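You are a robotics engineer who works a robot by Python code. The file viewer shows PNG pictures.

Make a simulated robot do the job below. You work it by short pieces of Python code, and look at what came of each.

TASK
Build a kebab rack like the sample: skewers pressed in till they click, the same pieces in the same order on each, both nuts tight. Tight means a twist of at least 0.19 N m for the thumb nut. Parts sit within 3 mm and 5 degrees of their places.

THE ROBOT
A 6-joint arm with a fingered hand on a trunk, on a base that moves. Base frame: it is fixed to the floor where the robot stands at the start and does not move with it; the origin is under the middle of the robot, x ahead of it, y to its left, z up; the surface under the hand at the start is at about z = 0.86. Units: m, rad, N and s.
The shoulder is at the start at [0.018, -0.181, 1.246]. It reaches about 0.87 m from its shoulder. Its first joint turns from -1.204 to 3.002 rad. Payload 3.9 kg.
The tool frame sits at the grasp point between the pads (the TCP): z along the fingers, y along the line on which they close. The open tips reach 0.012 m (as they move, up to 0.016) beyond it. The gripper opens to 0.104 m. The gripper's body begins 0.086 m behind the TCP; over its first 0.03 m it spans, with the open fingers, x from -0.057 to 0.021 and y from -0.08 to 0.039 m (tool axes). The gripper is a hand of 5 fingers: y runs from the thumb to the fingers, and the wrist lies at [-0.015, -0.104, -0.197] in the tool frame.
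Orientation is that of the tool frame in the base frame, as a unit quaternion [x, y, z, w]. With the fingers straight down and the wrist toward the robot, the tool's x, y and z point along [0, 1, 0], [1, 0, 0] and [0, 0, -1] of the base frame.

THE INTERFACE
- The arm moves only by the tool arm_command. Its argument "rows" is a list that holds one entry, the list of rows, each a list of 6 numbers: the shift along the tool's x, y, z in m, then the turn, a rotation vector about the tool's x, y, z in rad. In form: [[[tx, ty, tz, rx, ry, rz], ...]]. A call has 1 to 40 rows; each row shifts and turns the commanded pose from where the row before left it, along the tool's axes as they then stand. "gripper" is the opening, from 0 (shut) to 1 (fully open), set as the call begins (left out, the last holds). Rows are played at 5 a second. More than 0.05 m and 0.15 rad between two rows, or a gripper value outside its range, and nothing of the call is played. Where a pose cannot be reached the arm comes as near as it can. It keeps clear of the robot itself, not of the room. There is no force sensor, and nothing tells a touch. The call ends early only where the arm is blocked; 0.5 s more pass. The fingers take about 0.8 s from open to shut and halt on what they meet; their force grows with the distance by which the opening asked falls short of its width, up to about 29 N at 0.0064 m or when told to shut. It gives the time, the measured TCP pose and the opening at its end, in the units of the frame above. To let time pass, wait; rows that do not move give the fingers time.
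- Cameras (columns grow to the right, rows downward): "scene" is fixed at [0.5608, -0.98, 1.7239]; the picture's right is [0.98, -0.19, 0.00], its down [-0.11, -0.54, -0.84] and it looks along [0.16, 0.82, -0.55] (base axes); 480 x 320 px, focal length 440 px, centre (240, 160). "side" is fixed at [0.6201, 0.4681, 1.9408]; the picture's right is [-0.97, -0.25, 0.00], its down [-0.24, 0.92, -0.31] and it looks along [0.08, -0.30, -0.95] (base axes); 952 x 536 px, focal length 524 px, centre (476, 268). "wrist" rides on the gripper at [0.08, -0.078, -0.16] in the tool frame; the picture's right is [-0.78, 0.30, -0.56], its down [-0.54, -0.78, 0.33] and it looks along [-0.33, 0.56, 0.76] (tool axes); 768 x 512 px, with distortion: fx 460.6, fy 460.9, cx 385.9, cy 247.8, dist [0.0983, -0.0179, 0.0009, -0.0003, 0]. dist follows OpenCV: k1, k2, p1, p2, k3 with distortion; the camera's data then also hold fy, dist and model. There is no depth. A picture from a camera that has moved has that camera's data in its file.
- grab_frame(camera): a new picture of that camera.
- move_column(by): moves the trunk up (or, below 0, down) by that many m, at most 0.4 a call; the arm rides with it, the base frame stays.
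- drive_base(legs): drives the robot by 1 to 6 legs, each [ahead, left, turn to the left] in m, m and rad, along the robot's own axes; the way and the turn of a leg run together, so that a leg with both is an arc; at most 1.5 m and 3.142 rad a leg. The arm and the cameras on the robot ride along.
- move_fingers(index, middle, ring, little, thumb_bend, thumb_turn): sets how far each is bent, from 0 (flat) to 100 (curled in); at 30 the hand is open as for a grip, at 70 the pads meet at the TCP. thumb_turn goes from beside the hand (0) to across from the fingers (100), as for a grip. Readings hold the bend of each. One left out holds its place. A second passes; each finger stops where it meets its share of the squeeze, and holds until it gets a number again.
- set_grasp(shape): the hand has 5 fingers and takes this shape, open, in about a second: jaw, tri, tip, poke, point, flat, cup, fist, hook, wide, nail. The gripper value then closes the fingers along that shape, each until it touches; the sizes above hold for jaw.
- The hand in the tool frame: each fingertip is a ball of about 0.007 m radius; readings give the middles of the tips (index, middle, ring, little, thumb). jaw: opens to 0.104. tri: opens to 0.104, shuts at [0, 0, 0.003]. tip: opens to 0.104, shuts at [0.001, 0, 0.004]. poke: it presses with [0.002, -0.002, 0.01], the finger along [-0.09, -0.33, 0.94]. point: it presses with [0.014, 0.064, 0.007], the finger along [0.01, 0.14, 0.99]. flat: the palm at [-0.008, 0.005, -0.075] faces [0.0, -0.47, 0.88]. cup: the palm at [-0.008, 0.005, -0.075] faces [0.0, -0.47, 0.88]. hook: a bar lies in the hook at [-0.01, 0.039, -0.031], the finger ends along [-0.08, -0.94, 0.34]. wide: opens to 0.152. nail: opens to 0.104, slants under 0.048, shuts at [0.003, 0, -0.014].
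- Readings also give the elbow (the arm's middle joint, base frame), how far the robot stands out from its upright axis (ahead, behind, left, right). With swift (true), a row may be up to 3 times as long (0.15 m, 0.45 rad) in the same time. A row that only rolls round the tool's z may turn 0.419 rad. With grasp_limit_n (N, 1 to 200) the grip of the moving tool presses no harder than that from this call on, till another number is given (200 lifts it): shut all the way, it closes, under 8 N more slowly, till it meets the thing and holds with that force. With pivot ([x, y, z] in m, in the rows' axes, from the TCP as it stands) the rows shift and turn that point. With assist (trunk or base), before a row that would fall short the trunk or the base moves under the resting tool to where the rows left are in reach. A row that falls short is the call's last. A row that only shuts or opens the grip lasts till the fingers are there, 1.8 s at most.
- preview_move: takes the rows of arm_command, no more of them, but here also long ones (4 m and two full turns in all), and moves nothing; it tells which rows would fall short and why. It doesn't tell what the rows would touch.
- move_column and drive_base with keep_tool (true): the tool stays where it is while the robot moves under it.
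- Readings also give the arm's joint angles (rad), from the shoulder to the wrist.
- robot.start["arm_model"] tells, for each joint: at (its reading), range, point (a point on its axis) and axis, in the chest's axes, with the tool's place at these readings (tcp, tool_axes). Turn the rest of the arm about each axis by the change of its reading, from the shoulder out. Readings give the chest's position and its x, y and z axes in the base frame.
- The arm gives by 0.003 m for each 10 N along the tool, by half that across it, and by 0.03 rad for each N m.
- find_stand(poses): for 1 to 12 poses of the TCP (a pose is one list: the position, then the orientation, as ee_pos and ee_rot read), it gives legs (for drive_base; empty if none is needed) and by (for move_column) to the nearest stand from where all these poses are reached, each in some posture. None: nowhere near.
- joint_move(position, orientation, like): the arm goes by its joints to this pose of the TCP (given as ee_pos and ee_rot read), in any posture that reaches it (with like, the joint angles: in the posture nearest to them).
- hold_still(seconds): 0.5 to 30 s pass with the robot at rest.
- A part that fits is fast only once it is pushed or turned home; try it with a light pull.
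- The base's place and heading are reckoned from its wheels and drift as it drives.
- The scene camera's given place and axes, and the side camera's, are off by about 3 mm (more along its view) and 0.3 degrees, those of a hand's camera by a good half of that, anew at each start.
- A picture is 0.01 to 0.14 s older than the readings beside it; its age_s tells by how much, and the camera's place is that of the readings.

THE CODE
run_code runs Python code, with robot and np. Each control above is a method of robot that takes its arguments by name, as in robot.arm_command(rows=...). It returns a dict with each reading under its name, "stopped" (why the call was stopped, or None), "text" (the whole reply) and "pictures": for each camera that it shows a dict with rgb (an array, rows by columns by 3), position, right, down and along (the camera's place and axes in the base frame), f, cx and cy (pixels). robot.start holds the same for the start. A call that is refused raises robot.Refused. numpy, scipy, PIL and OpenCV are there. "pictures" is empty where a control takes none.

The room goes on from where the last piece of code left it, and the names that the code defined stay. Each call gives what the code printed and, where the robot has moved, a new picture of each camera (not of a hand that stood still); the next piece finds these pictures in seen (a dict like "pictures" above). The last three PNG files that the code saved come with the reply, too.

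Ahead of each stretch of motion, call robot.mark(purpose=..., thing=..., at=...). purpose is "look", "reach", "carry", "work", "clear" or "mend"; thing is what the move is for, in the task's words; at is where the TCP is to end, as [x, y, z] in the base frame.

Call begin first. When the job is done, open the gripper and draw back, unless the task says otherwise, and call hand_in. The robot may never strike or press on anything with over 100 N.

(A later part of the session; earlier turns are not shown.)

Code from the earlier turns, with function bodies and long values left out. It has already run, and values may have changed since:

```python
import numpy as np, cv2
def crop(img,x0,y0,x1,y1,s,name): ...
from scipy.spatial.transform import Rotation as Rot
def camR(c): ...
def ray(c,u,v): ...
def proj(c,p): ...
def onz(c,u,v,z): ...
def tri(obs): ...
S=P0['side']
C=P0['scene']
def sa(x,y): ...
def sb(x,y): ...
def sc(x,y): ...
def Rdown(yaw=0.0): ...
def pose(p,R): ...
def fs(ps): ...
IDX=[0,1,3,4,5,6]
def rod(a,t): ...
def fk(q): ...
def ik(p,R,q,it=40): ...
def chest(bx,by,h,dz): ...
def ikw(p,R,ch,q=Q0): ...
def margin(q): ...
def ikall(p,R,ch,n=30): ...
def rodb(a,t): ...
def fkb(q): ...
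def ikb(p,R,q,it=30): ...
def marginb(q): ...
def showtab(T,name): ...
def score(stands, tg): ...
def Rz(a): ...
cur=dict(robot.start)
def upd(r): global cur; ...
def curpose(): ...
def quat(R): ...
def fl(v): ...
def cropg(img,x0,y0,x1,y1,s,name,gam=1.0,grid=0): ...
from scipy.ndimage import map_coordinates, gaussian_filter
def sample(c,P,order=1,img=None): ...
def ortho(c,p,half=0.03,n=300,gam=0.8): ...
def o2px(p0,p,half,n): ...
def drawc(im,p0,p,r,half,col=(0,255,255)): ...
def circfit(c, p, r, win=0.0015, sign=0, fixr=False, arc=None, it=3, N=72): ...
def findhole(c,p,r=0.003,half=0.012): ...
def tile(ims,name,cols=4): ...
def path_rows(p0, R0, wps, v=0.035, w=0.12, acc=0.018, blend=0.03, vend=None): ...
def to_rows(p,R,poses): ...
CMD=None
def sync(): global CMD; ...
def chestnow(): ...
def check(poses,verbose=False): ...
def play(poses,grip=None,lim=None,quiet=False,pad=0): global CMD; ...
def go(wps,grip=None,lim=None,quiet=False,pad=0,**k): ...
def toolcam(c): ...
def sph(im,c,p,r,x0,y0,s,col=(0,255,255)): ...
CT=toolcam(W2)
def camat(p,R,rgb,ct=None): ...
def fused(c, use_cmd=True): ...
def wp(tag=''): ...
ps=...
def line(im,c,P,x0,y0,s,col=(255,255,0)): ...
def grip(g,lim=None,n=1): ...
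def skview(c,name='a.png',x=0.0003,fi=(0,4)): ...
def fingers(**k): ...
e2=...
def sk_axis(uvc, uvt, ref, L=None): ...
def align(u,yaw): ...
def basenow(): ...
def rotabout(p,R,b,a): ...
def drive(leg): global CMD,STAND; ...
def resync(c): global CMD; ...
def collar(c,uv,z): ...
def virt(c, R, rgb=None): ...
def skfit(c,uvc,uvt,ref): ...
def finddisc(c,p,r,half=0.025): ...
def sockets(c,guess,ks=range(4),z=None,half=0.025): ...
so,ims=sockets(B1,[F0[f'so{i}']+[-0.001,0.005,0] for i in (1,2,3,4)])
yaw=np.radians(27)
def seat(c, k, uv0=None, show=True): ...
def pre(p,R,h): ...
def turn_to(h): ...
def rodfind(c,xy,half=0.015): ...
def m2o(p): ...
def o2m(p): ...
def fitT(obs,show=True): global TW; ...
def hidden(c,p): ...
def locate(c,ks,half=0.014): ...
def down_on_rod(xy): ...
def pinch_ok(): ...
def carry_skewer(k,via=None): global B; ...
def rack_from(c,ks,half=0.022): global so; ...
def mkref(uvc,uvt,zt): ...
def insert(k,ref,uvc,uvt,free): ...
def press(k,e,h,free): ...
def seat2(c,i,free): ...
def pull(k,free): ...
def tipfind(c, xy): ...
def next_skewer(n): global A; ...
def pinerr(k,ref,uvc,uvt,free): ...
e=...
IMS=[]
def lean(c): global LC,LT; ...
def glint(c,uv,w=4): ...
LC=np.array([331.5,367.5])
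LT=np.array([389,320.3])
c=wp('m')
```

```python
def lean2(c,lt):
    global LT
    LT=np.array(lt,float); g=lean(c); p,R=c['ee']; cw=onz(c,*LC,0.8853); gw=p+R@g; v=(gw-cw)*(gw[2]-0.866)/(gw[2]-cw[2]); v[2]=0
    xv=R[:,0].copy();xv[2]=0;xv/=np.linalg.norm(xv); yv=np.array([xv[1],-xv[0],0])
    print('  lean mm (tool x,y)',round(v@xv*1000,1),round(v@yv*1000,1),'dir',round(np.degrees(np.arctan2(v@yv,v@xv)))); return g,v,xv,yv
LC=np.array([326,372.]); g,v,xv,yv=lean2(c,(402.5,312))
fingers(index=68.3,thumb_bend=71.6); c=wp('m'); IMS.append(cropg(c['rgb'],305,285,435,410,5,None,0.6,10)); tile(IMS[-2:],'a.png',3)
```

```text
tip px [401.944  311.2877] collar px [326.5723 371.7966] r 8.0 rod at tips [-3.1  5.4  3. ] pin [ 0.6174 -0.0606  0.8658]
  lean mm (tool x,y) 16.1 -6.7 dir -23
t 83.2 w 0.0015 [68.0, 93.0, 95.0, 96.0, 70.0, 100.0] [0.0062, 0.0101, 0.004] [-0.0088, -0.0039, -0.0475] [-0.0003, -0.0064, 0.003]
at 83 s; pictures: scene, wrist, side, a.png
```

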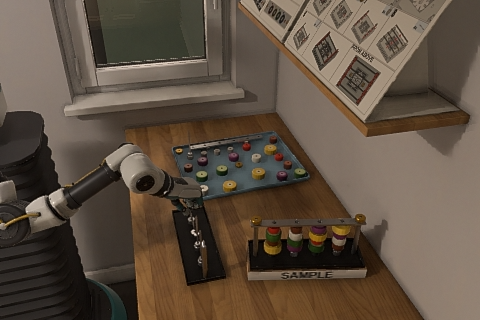

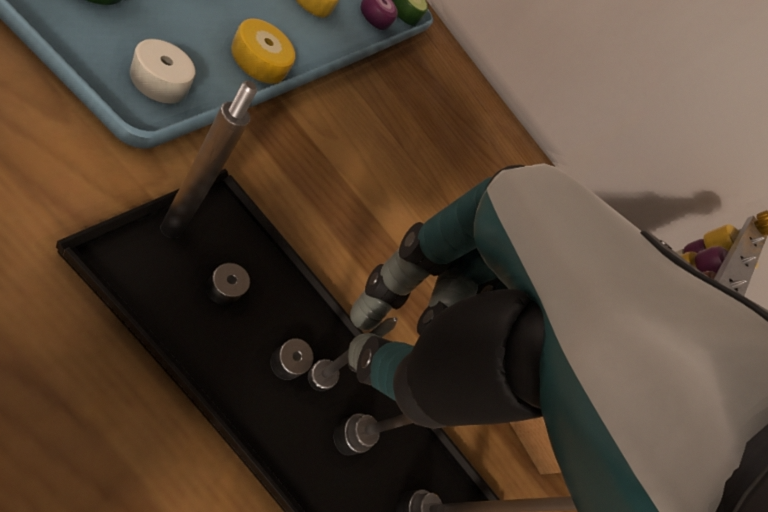

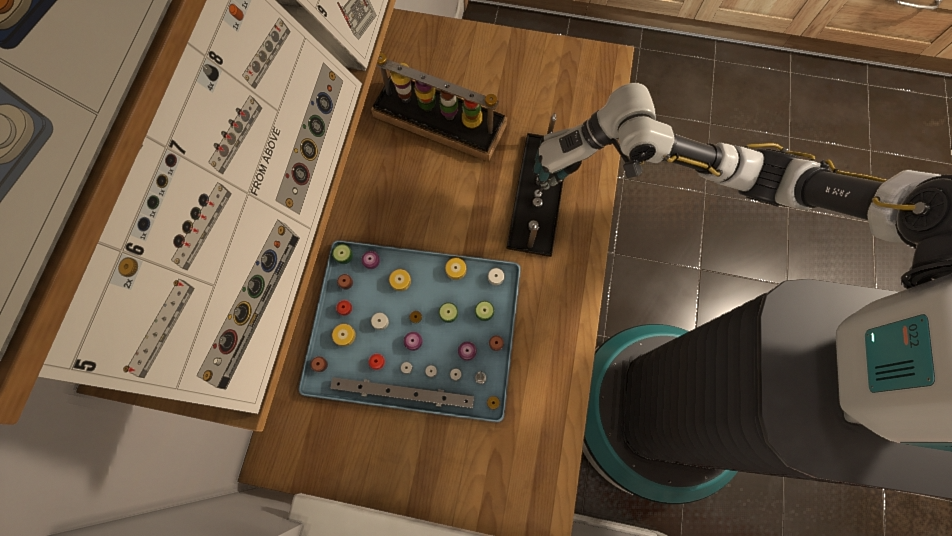

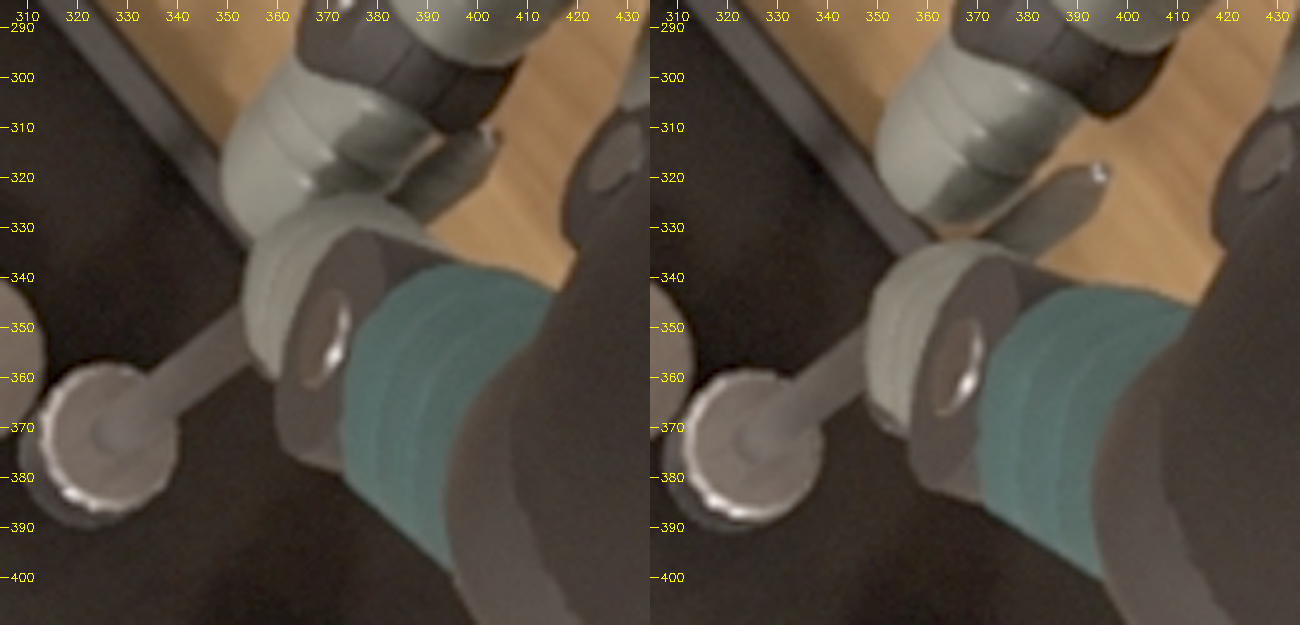

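```python
LC=np.array([325,373.5]); g,v,xv,yv=lean2(c,(394.3,319.3))
fingers(thumb_bend=70.9); c=wp('m'); IMS.append(cropg(c['rgb'],305,285,435,410,5,None,0.6,10)); tile(IMS[-2:],'a.png',3)
```

```text
tip px [394.3406 319.4863] collar px [325.209  373.2403] r 7.99 rod at tips [-1.5  1.4  3. ] pin [ 0.6173 -0.0605  0.866 ]
  lean mm (tool x,y) 17.8 -10.5 dir -31
t 84.1 w 0.0036 [68.0, 93.0, 95.0, 96.0, 69.0, 100.0] [0.0062, 0.0101, 0.004] [-0.0088, -0.0039, -0.0475] [-0.0015, -0.0076, 0.0027]
at 84 s; pictures: scene, wrist, side, a.png
```

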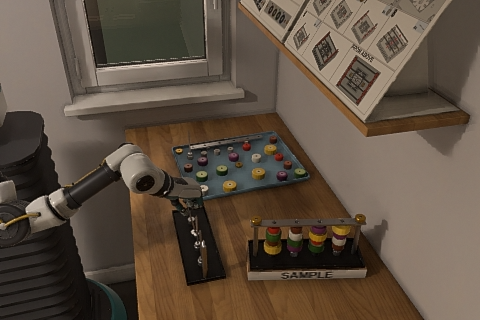

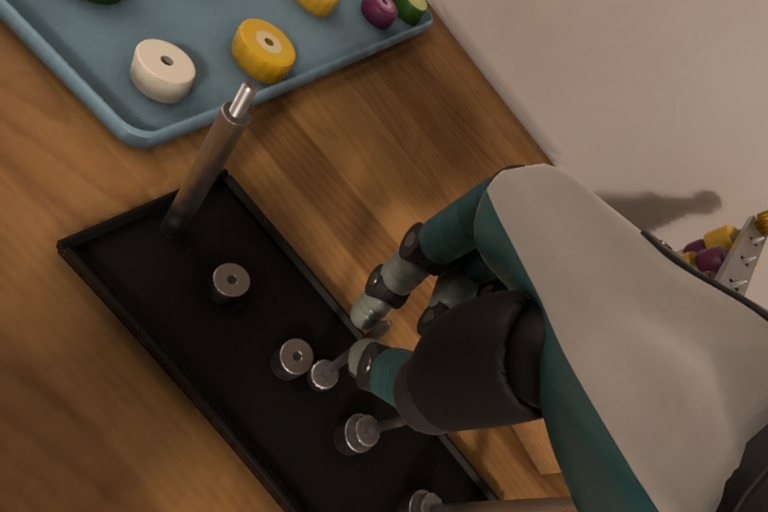

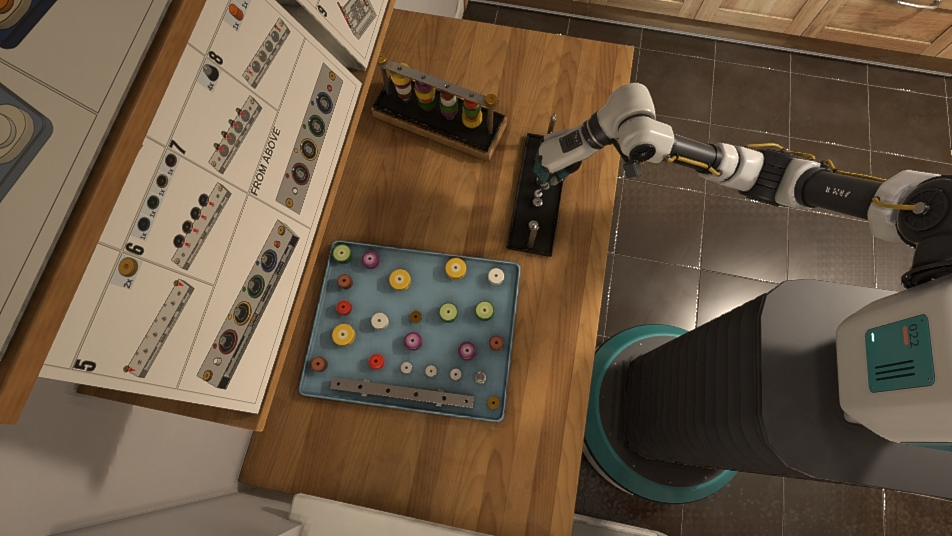

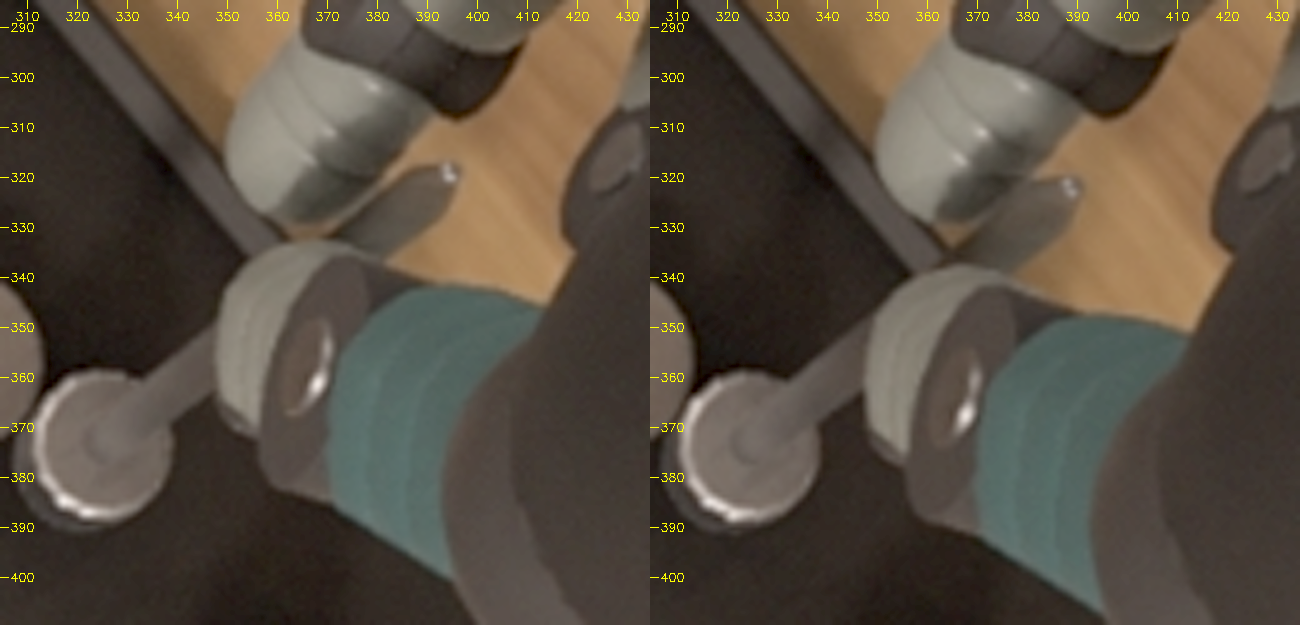

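```python
g,v,xv,yv=lean2(c,(388.5,322))
vn=0.002*xv-0.013*yv; H=0.093
ud=np.r_[-vn[:2],-H]; ud/=np.linalg.norm(ud); ut=CMD[1].T@ud; a=np.arctan2(-0.12,0.993)-np.arctan2(ut[1],ut[2]); print(ut,np.degrees(a))
Rn=CMD[1]@Rot.from_rotvec([a,0,0]).as_matrix(); print(Rn.T@ud)
pn=CMD[0]+CMD[1]@g+(vn-v)+[0,0,0.0005]-Rn@g
pin_w=np.array([0.6173,-0.0605,0.866])
t2=Rn.T@(np.r_[so[1][:2],0.981]-pn); print('skewer 2 tip in tool',t2)
go([(pn,Rn)],v=0.003,w=0.03,acc=0.001)
c=wp('m'); LC=proj(c,pin_w-ud*0.0198); print(LC,proj(c,pin_w-ud*0.1153))
cropg(c['rgb'],270,285,430,410,6,'b.png',0.6,10);
```

```text
tip px [388.4535 322.1785] collar px [324.5804 373.6402] r 7.96 rod at tips [ 0.2 -0.5  3. ] pin [ 0.6173 -0.0605  0.8661]
  lean mm (tool x,y) 19.5 -12.3 dir -32
[-0.044   0.0246  0.9987] -8.301994779923064
[-0.044  -0.1199  0.9918]
skewer 2 tip in tool [-0.0333 -0.0011 -0.0173]
t=86.1 n=8 pos [ 0.6042 -0.0657  0.9638] err mm [-0.7 -1.2 -1.5] rot mrad [-2.  1.  1.] w 0.004 marg 0.71
[293.3614 380.7473] [396.4202 319.8428]
at 86 s; pictures: scene, wrist, side, a.png, b.png
```

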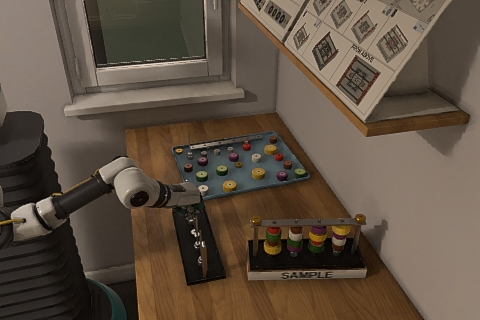

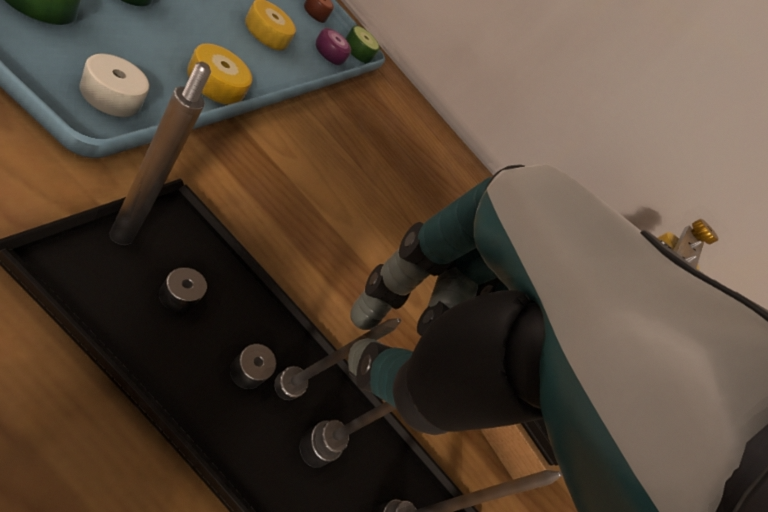

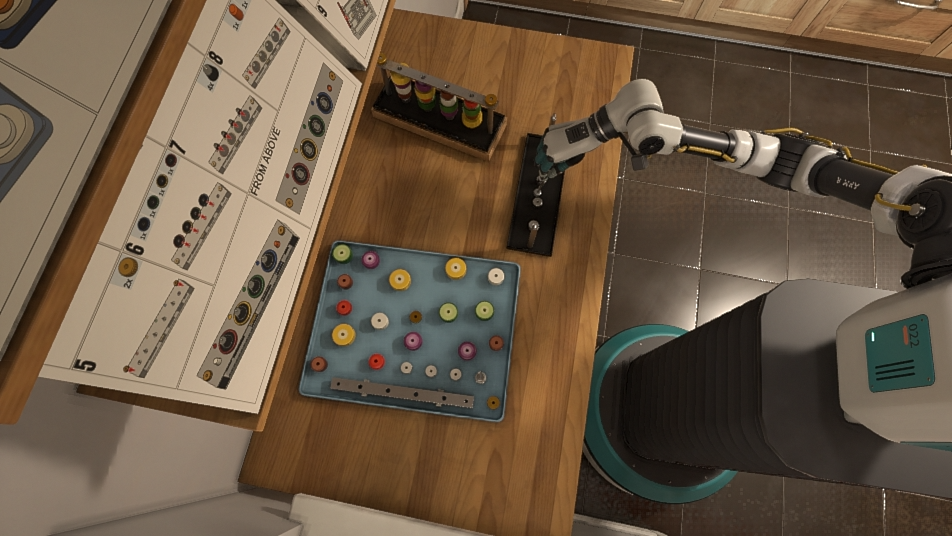

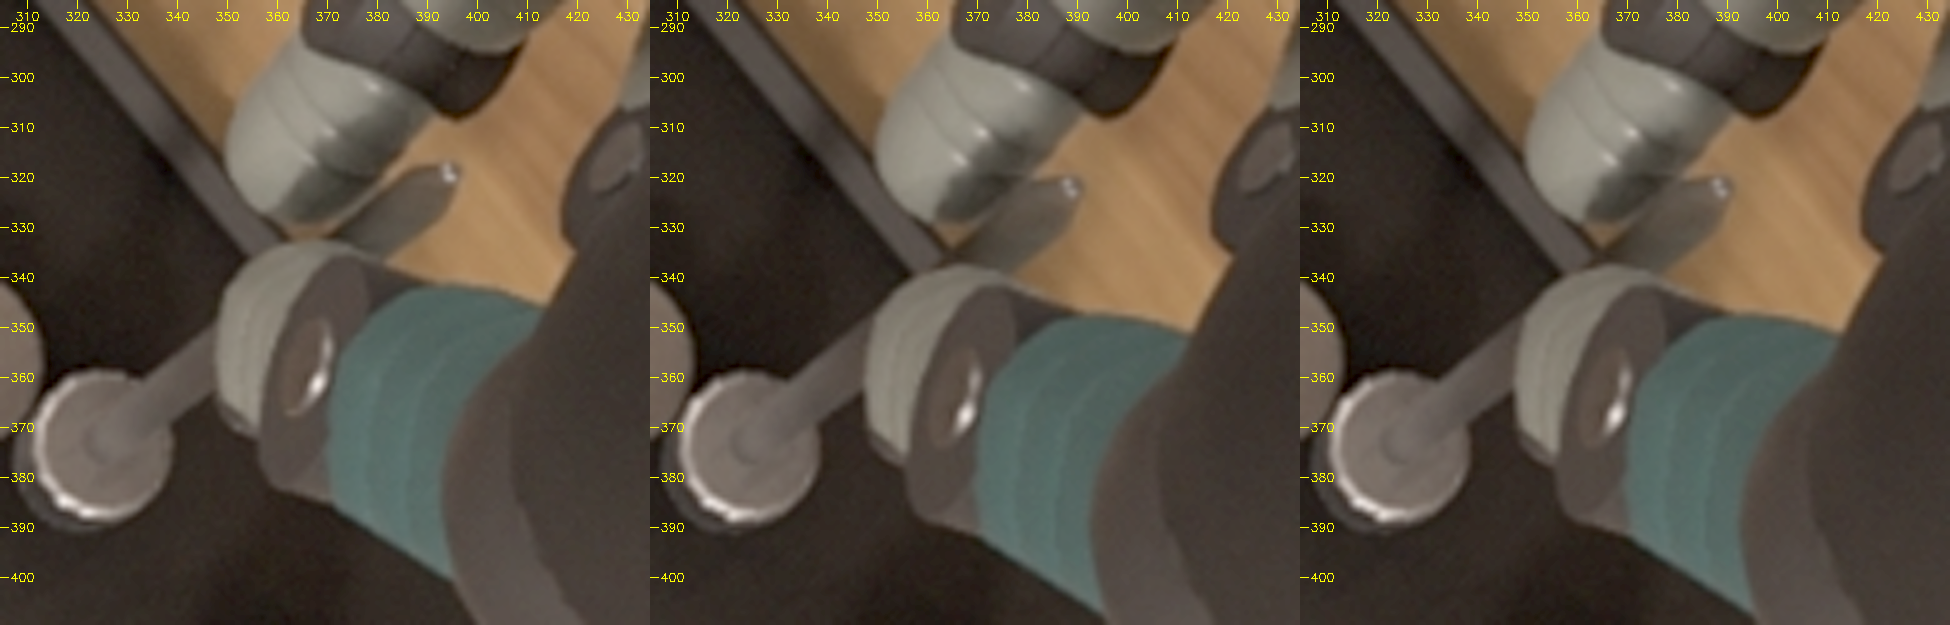

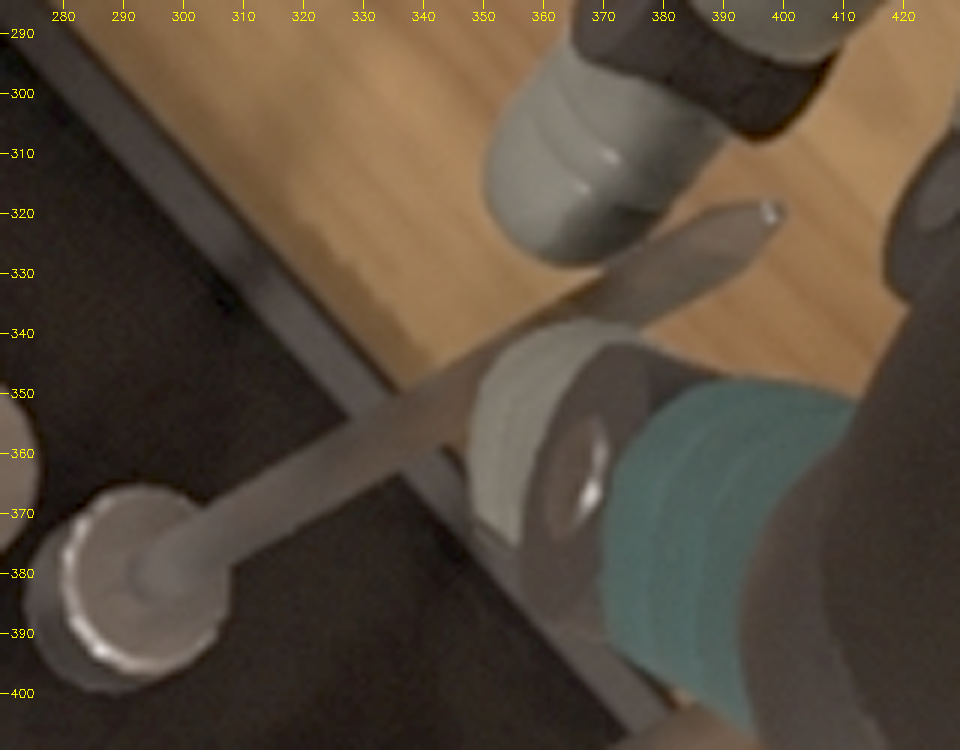

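```python
def lean3(c,lt):
    r=lean2(c,lt); IMS[-1]=cropg(c['rgb'],270,285,420,410,4,None,0.6,10); tile(IMS[-3:],'a.png',3); return r
IMS.clear(); g,v,xv,yv=lean3(c,(397.6,320))
go([(CMD[0]-0.003*xv,CMD[1])],v=0.002,acc=0.001)
fingers(index=65.5,thumb_turn=97); c=wp('m'); LC=LC+[-3,-2]; g,v,xv,yv=lean3(c,LT+[-1,0])
```

```text
tip px [397.6231 320.2154] collar px [294.1023 380.8595] r 8.02 rod at tips [ 0.3 -0.5  3. ] pin [ 0.6178 -0.0608  0.8657]
  lean mm (tool x,y) 1.9 -13.2 dir -82
t=87.0 n=3 pos [ 0.6052 -0.0686  0.9641] err mm [-1.1 -1.4 -1.2] rot mrad [-2.  1.  1.] w 0.004 marg 0.72
t 88.3 w 0.0065 [66.0, 93.0, 95.0, 96.0, 68.0, 100.0] [0.006, 0.0129, 0.0043] [-0.0088, -0.0039, -0.0475] [0.0025, -0.0097, 0.0036]
tip px [393.     319.0572] collar px [290.0584 379.1736] r 7.98 rod at tips [ 2.9 -1.6  3. ] pin [ 0.6173 -0.0604  0.8657]
  lean mm (tool x,y) 1.4 -13.8 dir -84
at 88 s; pictures: scene, wrist, side, a.png
```

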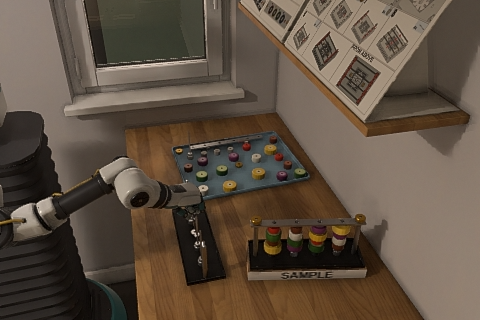

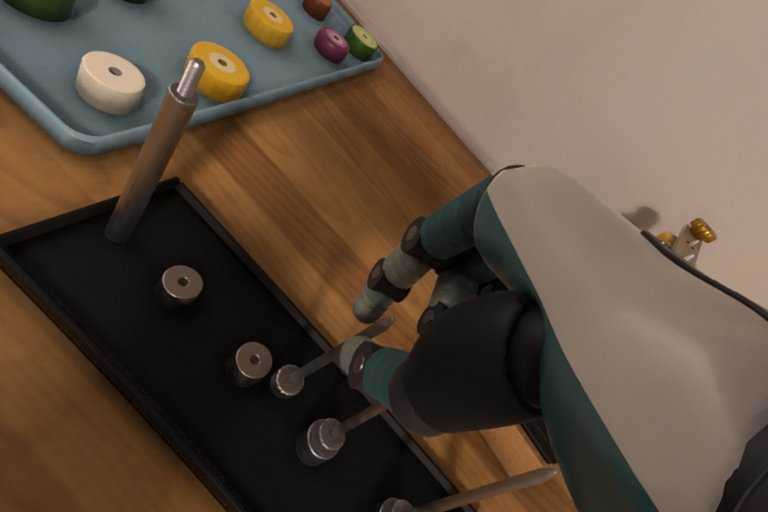

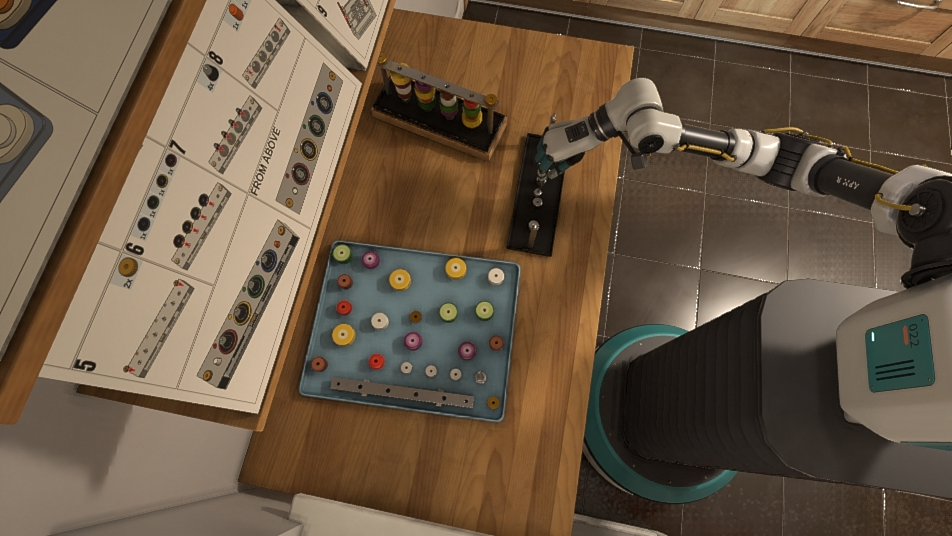

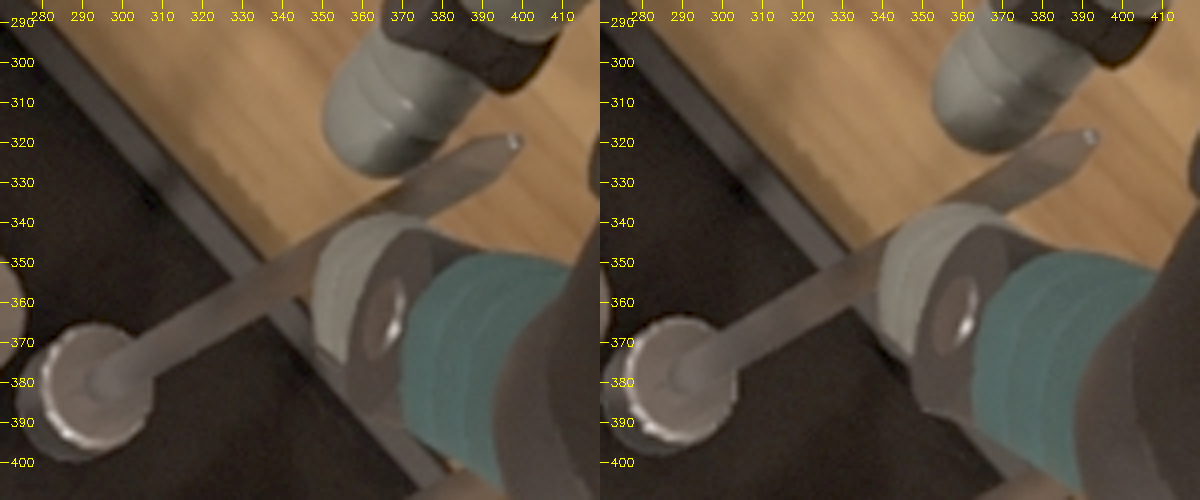

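```python
p1=CMD[0]+0.005*xv; ud=np.r_[-(v+0.005*xv)[:2],-0.093]; ud/=np.linalg.norm(ud)
go([(p1,CMD[1]),(p1+0.004*ud,CMD[1])],v=0.002,acc=0.001,blend=0.001)
c=wp('m'); cropg(c['rgb'],270,285,430,410,6,'b.png',0.6,10); print(cur['fingertips'])
```

```text
t=90.0 n=6 pos [ 0.6046 -0.0643  0.96  ] err mm [-0.  -1.6 -1.4] rot mrad [-5.  0.  0.] w 0.0073 marg 0.71
[[0.006, 0.0129, 0.0043], [-0.0088, -0.0039, -0.0475], [-0.0259, -0.0074, -0.0548], [-0.037, -0.0078, -0.0606], [0.0025, -0.0097, 0.0036]]
at 90 s; pictures: scene, wrist, side, b.png
```

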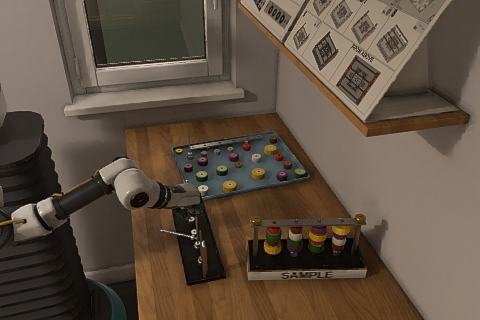

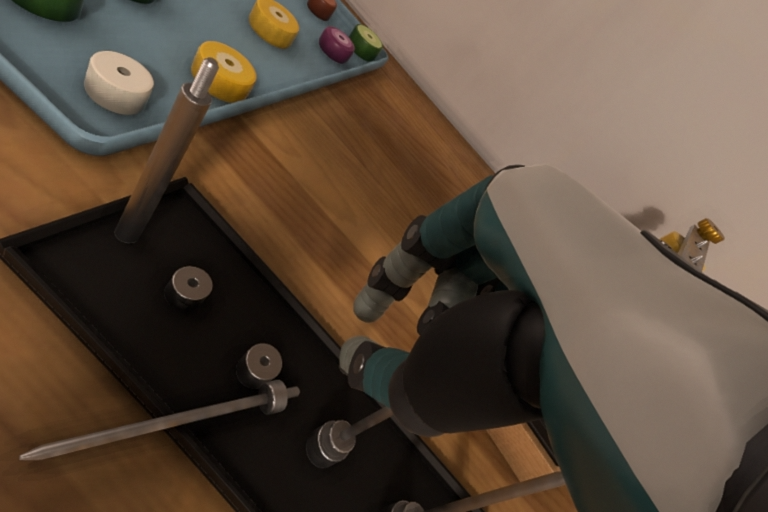

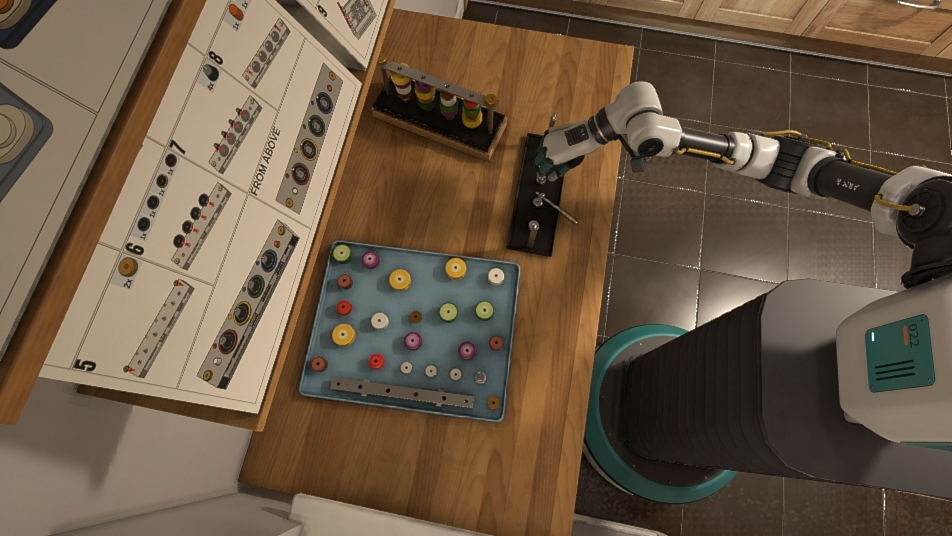

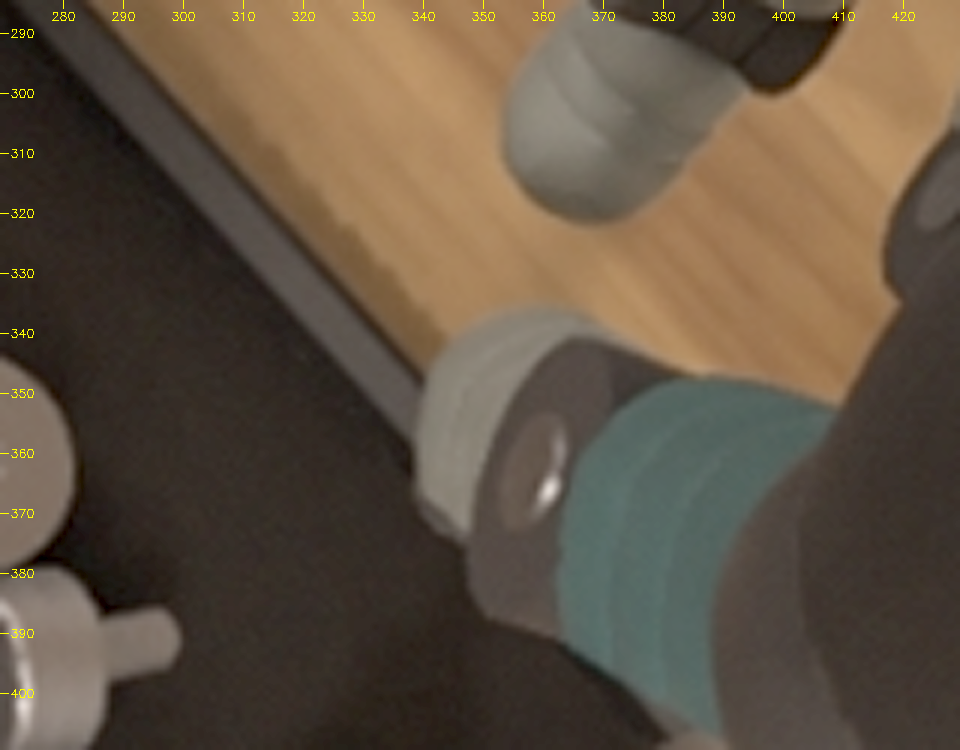

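```python
M3=c; sc3=seen['scene']; sd3=seen['side']
c2=wp('m'); print(np.abs(c2['rgb'].astype(float)-M3['rgb']).mean())
cropg(M3['rgb'],10,360,320,480,5,'a.png',0.6,20)
tile([cropg(sc3['rgb'],150,215,210,255,12,None,0.6,10),cropg(sd3['rgb'],525,180,590,235,10,None,0.6,10)],'b.png',2)
```

```text
6.346187167697483
at 90 s; pictures: a.png, b.png
```

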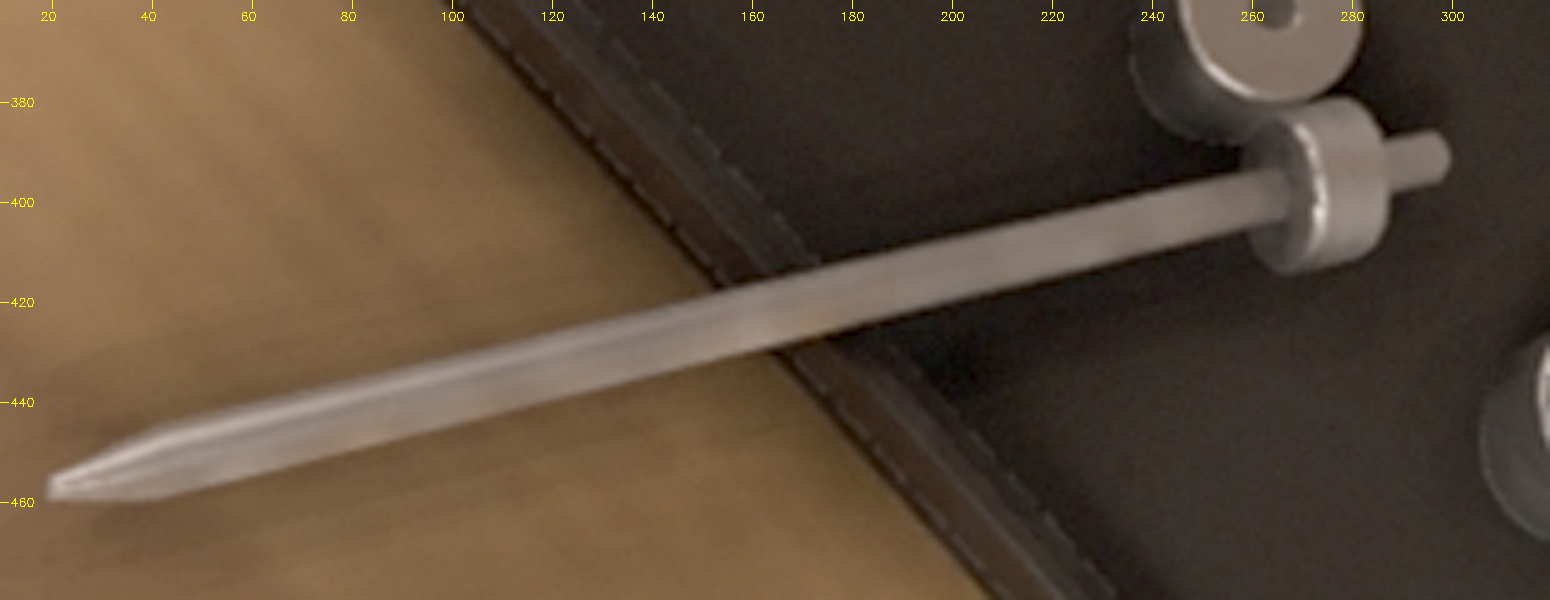

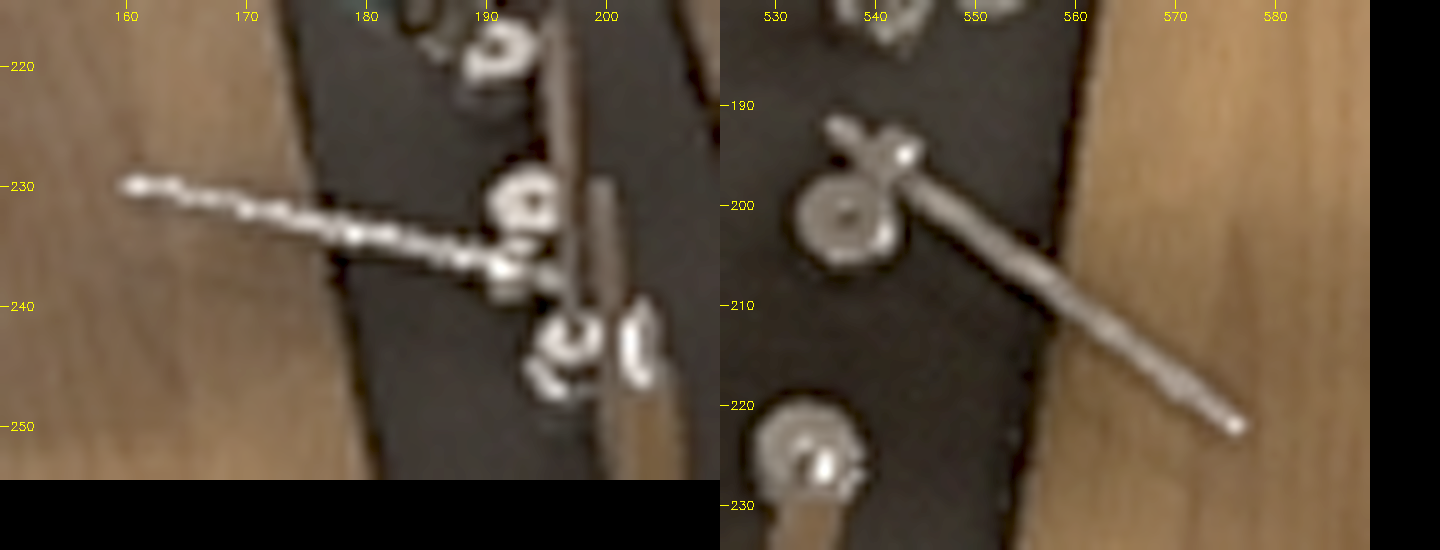

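```python
c3=wp('m'); print(np.abs(c3['rgb'].astype(float)-c2['rgb']).mean())
sc3=robot.grab_frame(camera='scene')['pictures']['scene']; sd3=robot.grab_frame(camera='side')['pictures']['side']
cropg(c3['rgb'],0,340,320,490,5,'a.png',0.6,20)
tile([cropg(sc3['rgb'],150,215,210,255,12,None,0.6,10),cropg(sd3['rgb'],525,180,590,235,10,None,0.6,10)],'b.png',2)
```

```text
4.3414459228515625
at 90 s; pictures: a.png, b.png
```

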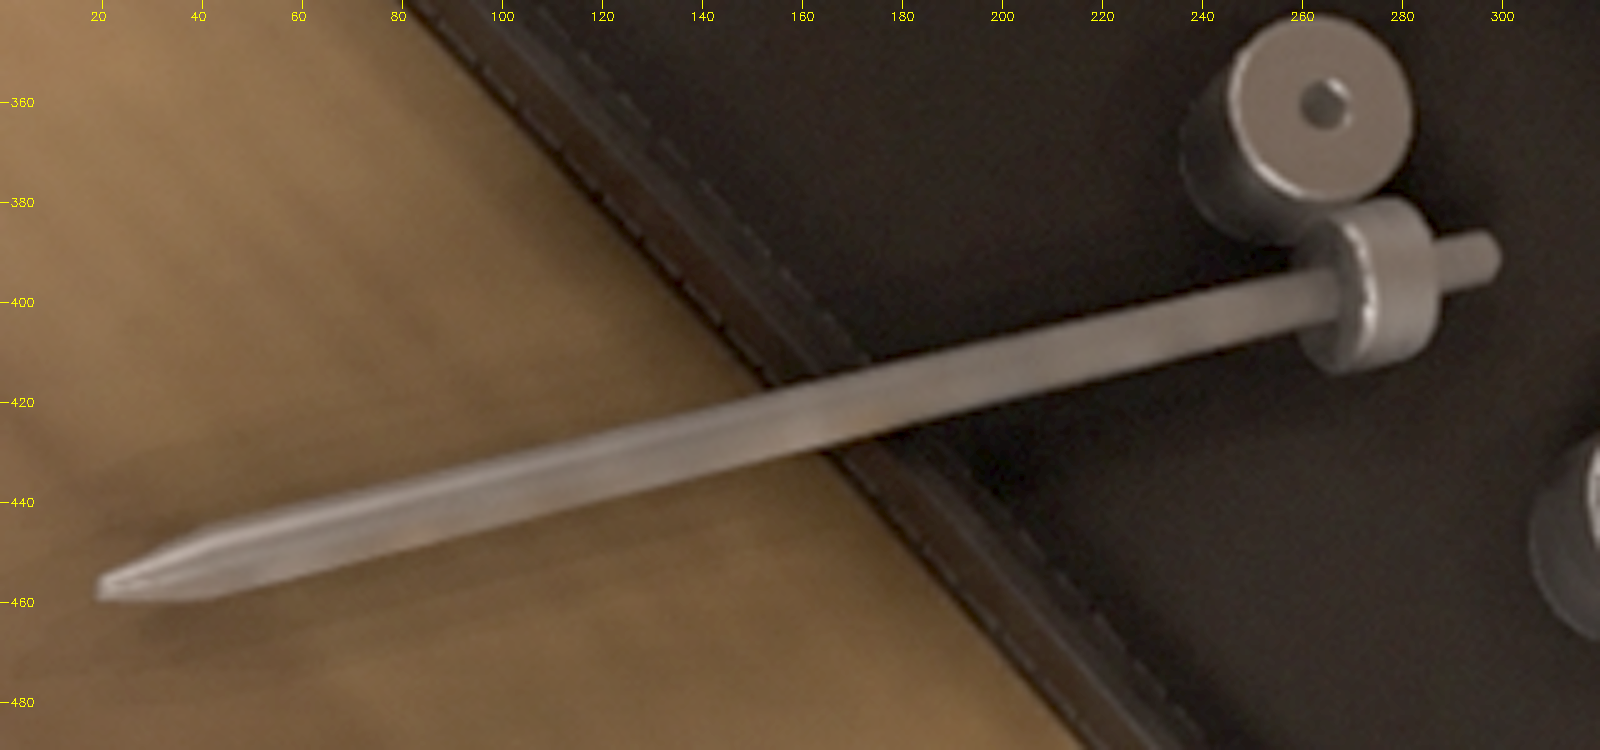

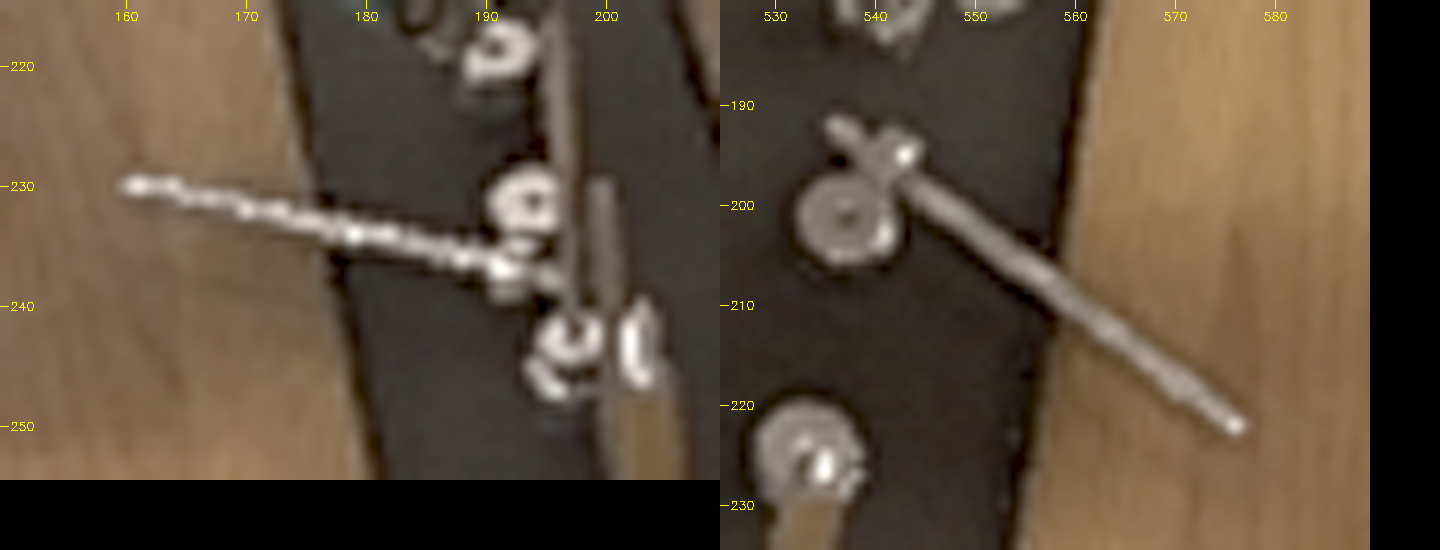

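```python
rack_from(c3,[2,3],half=0.008)
pt_,e=tri([(sc3,160.0,229.8),(sd3,576.6,222.3)]); pp_,e2=tri([(sc3,196,238),(sd3,535.5,191.5)]); ps,e3=tri([(sc3,193.9,231.3),(sd3,537.1,201.2)]); print(pt_,e,pp_,e2,ps,e3)
off=so[2]-ps; print('tip',pt_+off,'pin',pp_+off)
for z in [0.872,0.874,0.876,0.878]:
    a,b,d=onz(c3,19.5,457.5,z),onz(c3,266,398.5,z),onz(c3,296.5,391.3,z); print(z,a,b,d,np.linalg.norm(a-b),np.linalg.norm(d-b))
print('table z from corner', tri([(C,127,128),(S,575,535)]))
def Rtilt(yaw,th): return Rdown(yaw)@Rot.from_rotvec([0,th,0]).as_matrix()
Pk=np.array([0.540,-0.015,0.875]); yaw=np.radians(56)
for th in np.radians([0,-30,-45,-60,-70]):
    R=Rtilt(yaw,th); print(np.degrees(th),'x',R[:,0],'z',R[:,2])
    for q in ikall(Pk,R,chestnow(),12):
        pts=chestnow()[0]+fk(q)[2]@chestnow()[1].T; print('    ',q,'elbow',pts[2],'J6',pts[4])
print(cur['joint angles'])
```

```text
Traceback (most recent call last):
  File "code63", line 2, in <module>
    rack_from(c3,[2,3],half=0.008)
    ~~~~~~~~~^^^^^^^^^^^^^^^^^^^^^
  File "code40", line 4, in rack_from
    s,ims=sockets(c,[m2o(MAP[f'so{i}']) for i in (1,2,3,4)],ks=ks,half=half)
          ~~~~~~~^^^^^^^^^^^^^^^^^^^^^^^^^^^^^^^^^^^^^^^^^^^^^^^^^^^^^^^^^^^
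  File "code32", line 14, in sockets
    p=finddisc(c,g,0.0102,half) if half else g
      ~~~~~~~~^^^^^^^^^^^^^^^^^
  File "code32", line 7, in finddisc
    d=cv2.filter2D(im,-1,k)[m:-m,m:-m]; i,j=np.unravel_index(d.argmax(),d.shape)
                                                             ~~~~~~~~^^
ValueError: attempt to get argmax of an empty sequence
at 90 s; pictures: none, as the robot has not moved
```

```python
rack_from(c3,[2,3],half=0.018)
pt_,e=tri([(sc3,160.0,229.8),(sd3,576.6,222.3)]); pp_,e2=tri([(sc3,196,238),(sd3,535.5,191.5)]); ps,e3=tri([(sc3,193.9,231.3),(sd3,537.1,201.2)]); print(pt_,e,pp_,e2,ps,e3)
off=so[2]-ps; print('tip',pt_+off,'pin',pp_+off)
for z in [0.872,0.874,0.876,0.878]:
    a,b,d=onz(c3,19.5,457.5,z),onz(c3,266,398.5,z),onz(c3,296.5,391.3,z); print(z,a,b,d,np.linalg.norm(a-b),np.linalg.norm(d-b))
def Rtilt(yaw,th): return Rdown(yaw)@Rot.from_rotvec([0,th,0]).as_matrix()
Pk=np.array([0.540,-0.015,0.875]); yaw=np.radians(56)
for th in np.radians([0,-30,-45,-60,-70]):
    R=Rtilt(yaw,th); print(np.degrees(th),'x',R[:,0],'z',R[:,2])
    for q in ikall(Pk,R,chestnow(),12):
        pts=chestnow()[0]+fk(q)[2]@chestnow()[1].T; print('    ',q,'elbow',pts[2],'J6',pts[4])
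print(cur['joint angles'])
```

```text
so 3 [ 0.6109 -0.0411  0.8778] 10.19 0.06
so 4 [0.607  0.0148 0.8778] 10.14 0.05
TW [-0.5 -0.1 11. ] {'so3': [-0.1, -0.0], 'so4': [0.1, 0.0]}
[ 0.519  -0.0201  0.8771] [array([0.1, 0. ]), array([0.1, 0. ])] [ 0.6189 -0.071   0.8751] [array([ 1.4, -0.1]), array([1.6, 0.5])] [ 0.6131 -0.0469  0.879 ] [array([ 0.3, -0. ]), array([0.4, 0.1])]
tip [ 0.5168 -0.0143  0.876 ] pin [ 0.6168 -0.0652  0.8739]
0.872 [ 0.5159 -0.0139  0.872 ] [ 0.6024 -0.0569  0.872 ] [ 0.6189 -0.065   0.872 ] 0.09659350448754704 0.018408446621088197
0.874 [ 0.5154 -0.0142  0.874 ] [ 0.6011 -0.0569  0.874 ] [ 0.6175 -0.0649  0.874 ] 0.09573510020130167 0.018244854984502495
0.876 [ 0.515  -0.0145  0.876 ] [ 0.5999 -0.0568  0.876 ] [ 0.6162 -0.0647  0.876 ] 0.09487669591505629 0.0180812633479168
0.878 [ 0.5146 -0.0148  0.878 ] [ 0.5987 -0.0567  0.878 ] [ 0.6148 -0.0646  0.878 ] 0.09401829162881094 0.0179176717113312
0.0 x [-0.829   0.5592  0.    ] z [ 0.  0. -1.]
     [ 0.2457  0.6355  0.      1.3053 -1.9581  1.2737  2.034 ] elbow [ 0.1899 -0.1299  1.0564] J6 [ 0.494  -0.11    1.0722]
     [ 0.2103  0.4988  0.      1.6958  0.9703 -1.4202 -0.7689] elbow [ 0.1818 -0.0924  1.0295] J6 [ 0.494  -0.11    1.0722]
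-29.999999999999996 x [-0.718   0.4843 -0.5   ] z [ 0.4145 -0.2796 -0.866 ]
     [-0.0315  0.6766  0.      1.6826 -2.256   0.8352  2.0865] elbow [ 0.1194 -0.1483  1.0491] J6 [ 0.4105 -0.0538  1.0534]
     [-0.0476  0.3493  0.      1.9544  0.4893 -1.0778 -0.9269] elbow [ 0.1024 -0.0557  0.9959] J6 [ 0.4106 -0.0538  1.0532]
-45.0 x [-0.5862  0.3954 -0.7071] z [ 0.5862 -0.3954 -0.7071]
     [-0.1492  0.2308  0.      1.9698  0.2629 -0.8328 -1.0626] elbow [ 0.0651 -0.0219  0.9852] J6 [ 0.3747 -0.0296  1.025 ]
-59.99999999999999 x [-0.4145  0.2796 -0.866 ] z [ 0.718  -0.4843 -0.5   ]
-70.0 x [-0.2835  0.1913 -0.9397] z [ 0.779  -0.5255 -0.342 ]
     [-0.2551  0.0785  0.      1.8159 -0.0859 -0.2625 -1.187 ] elbow [0.024  0.0237 0.9816] J6 [ 0.3322 -0.0009  0.9565]
[0.159, 0.689, 0.0, 1.806, 0.934, -1.023, -0.229]
at 90 s; pictures: none, as the robot has not moved
```

```python
tipw=np.array([0.5153,-0.0143,0.875]); colw=np.array([0.6005,-0.0569,0.875]); uw=(colw-tipw)/np.linalg.norm(colw-tipw)
yawL=np.arctan2(uw[1],uw[0])+np.pi/2; thL=np.radians(-68); RL=Rtilt(yawL,thL); GP=np.array([0.0016,0,0.0034])
PL=tipw+uw*0.024-RL@GP; print(PL,np.degrees(yawL),RL.T@uw)
def trace(poses,step=2):
    q=np.array(cur['joint angles']); ch=chestnow()
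    for i,(p,R) in enumerate(poses):
        q,ok=ikw(p,R,ch,q); pts=ch[0]+fk(q)[2]@ch[1].T
        if i%step==0 or i==len(poses)-1: print(i,ok,p,np.round(q[IDX],2),'elb',np.round(pts[2],3),'cam',np.round(p+R@CT['position'],3))
def preview(poses):
    r=robot.preview_move(rows=[to_rows(*CMD,poses)]); print(r['text'])
wps=[(CMD[0]+[-0.025,0.008,0.03],CMD[1]),(PL+[-0.005,0,0.085],Rtilt(np.radians(50),np.radians(-40))),(PL+[0,0,0.025],RL)]
poses=path_rows(*CMD,wps,v=0.025,w=0.11,acc=0.01); trace(poses+[(PL,RL)]); preview(poses+[(PL,RL)])
```

```text
[ 0.5345 -0.0239  0.8778] 63.43494882292202 [-0.3746 -0.      0.9272]
0 True [ 0.5987 -0.0608  0.9684] [ 0.15  0.71  1.83  0.95 -1.02 -0.2 ] elb [ 0.164 -0.153  1.064] cam [ 0.46  -0.045  1.105]
2 True [ 0.5739 -0.0512  0.9881] [ 0.06  0.77  1.99  0.87 -1.03 -0.13] elb [ 0.144 -0.169  1.072] cam [ 0.431 -0.03   1.119]
4 True [ 0.5612 -0.0434  0.9809] [ 0.02  0.68  2.07  0.69 -1.09 -0.26] elb [ 0.133 -0.147  1.051] cam [ 0.408 -0.01   1.097]
6 True [ 0.5485 -0.0356  0.9736] [-0.02  0.55  2.14  0.51 -1.15 -0.44] elb [ 0.119 -0.114  1.026] cam [0.386 0.006 1.073]
8 True [ 0.5359 -0.0278  0.9663] [-0.06  0.4   2.19  0.32 -1.18 -0.67] elb [ 0.102 -0.072  1.002] cam [0.364 0.017 1.047]
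10 True [ 0.5305 -0.0239  0.9504] [-0.15  0.3   2.18  0.2  -1.02 -0.89] elb [ 0.069 -0.044  0.991] cam [0.347 0.017 1.004]
12 True [ 0.5324 -0.0239  0.9277] [-0.24  0.27  2.1   0.18 -0.71 -1.08] elb [ 0.037 -0.037  0.991] cam [0.34  0.004 0.949]
14 True [ 0.5341 -0.0239  0.9073] [-0.3   0.25  2.01  0.24 -0.45 -1.3 ] elb [ 0.019 -0.034  0.993] cam [ 0.34  -0.01   0.899]
16 True [ 0.5345 -0.0239  0.8778] [-0.3   0.23  1.91  0.32 -0.34 -1.44] elb [ 0.018 -0.027  0.992] cam [ 0.34  -0.014  0.864]
every row is in reach
fingertips at the last pose, as now bent (base frame): [[0.541, -0.015, 0.869], [0.496, -0.011, 0.902], [0.494, -0.013, 0.92], [0.492, -0.014, 0.934], [0.532, -0.034, 0.873]]
at 90 s; pictures: scene, wrist, side
```

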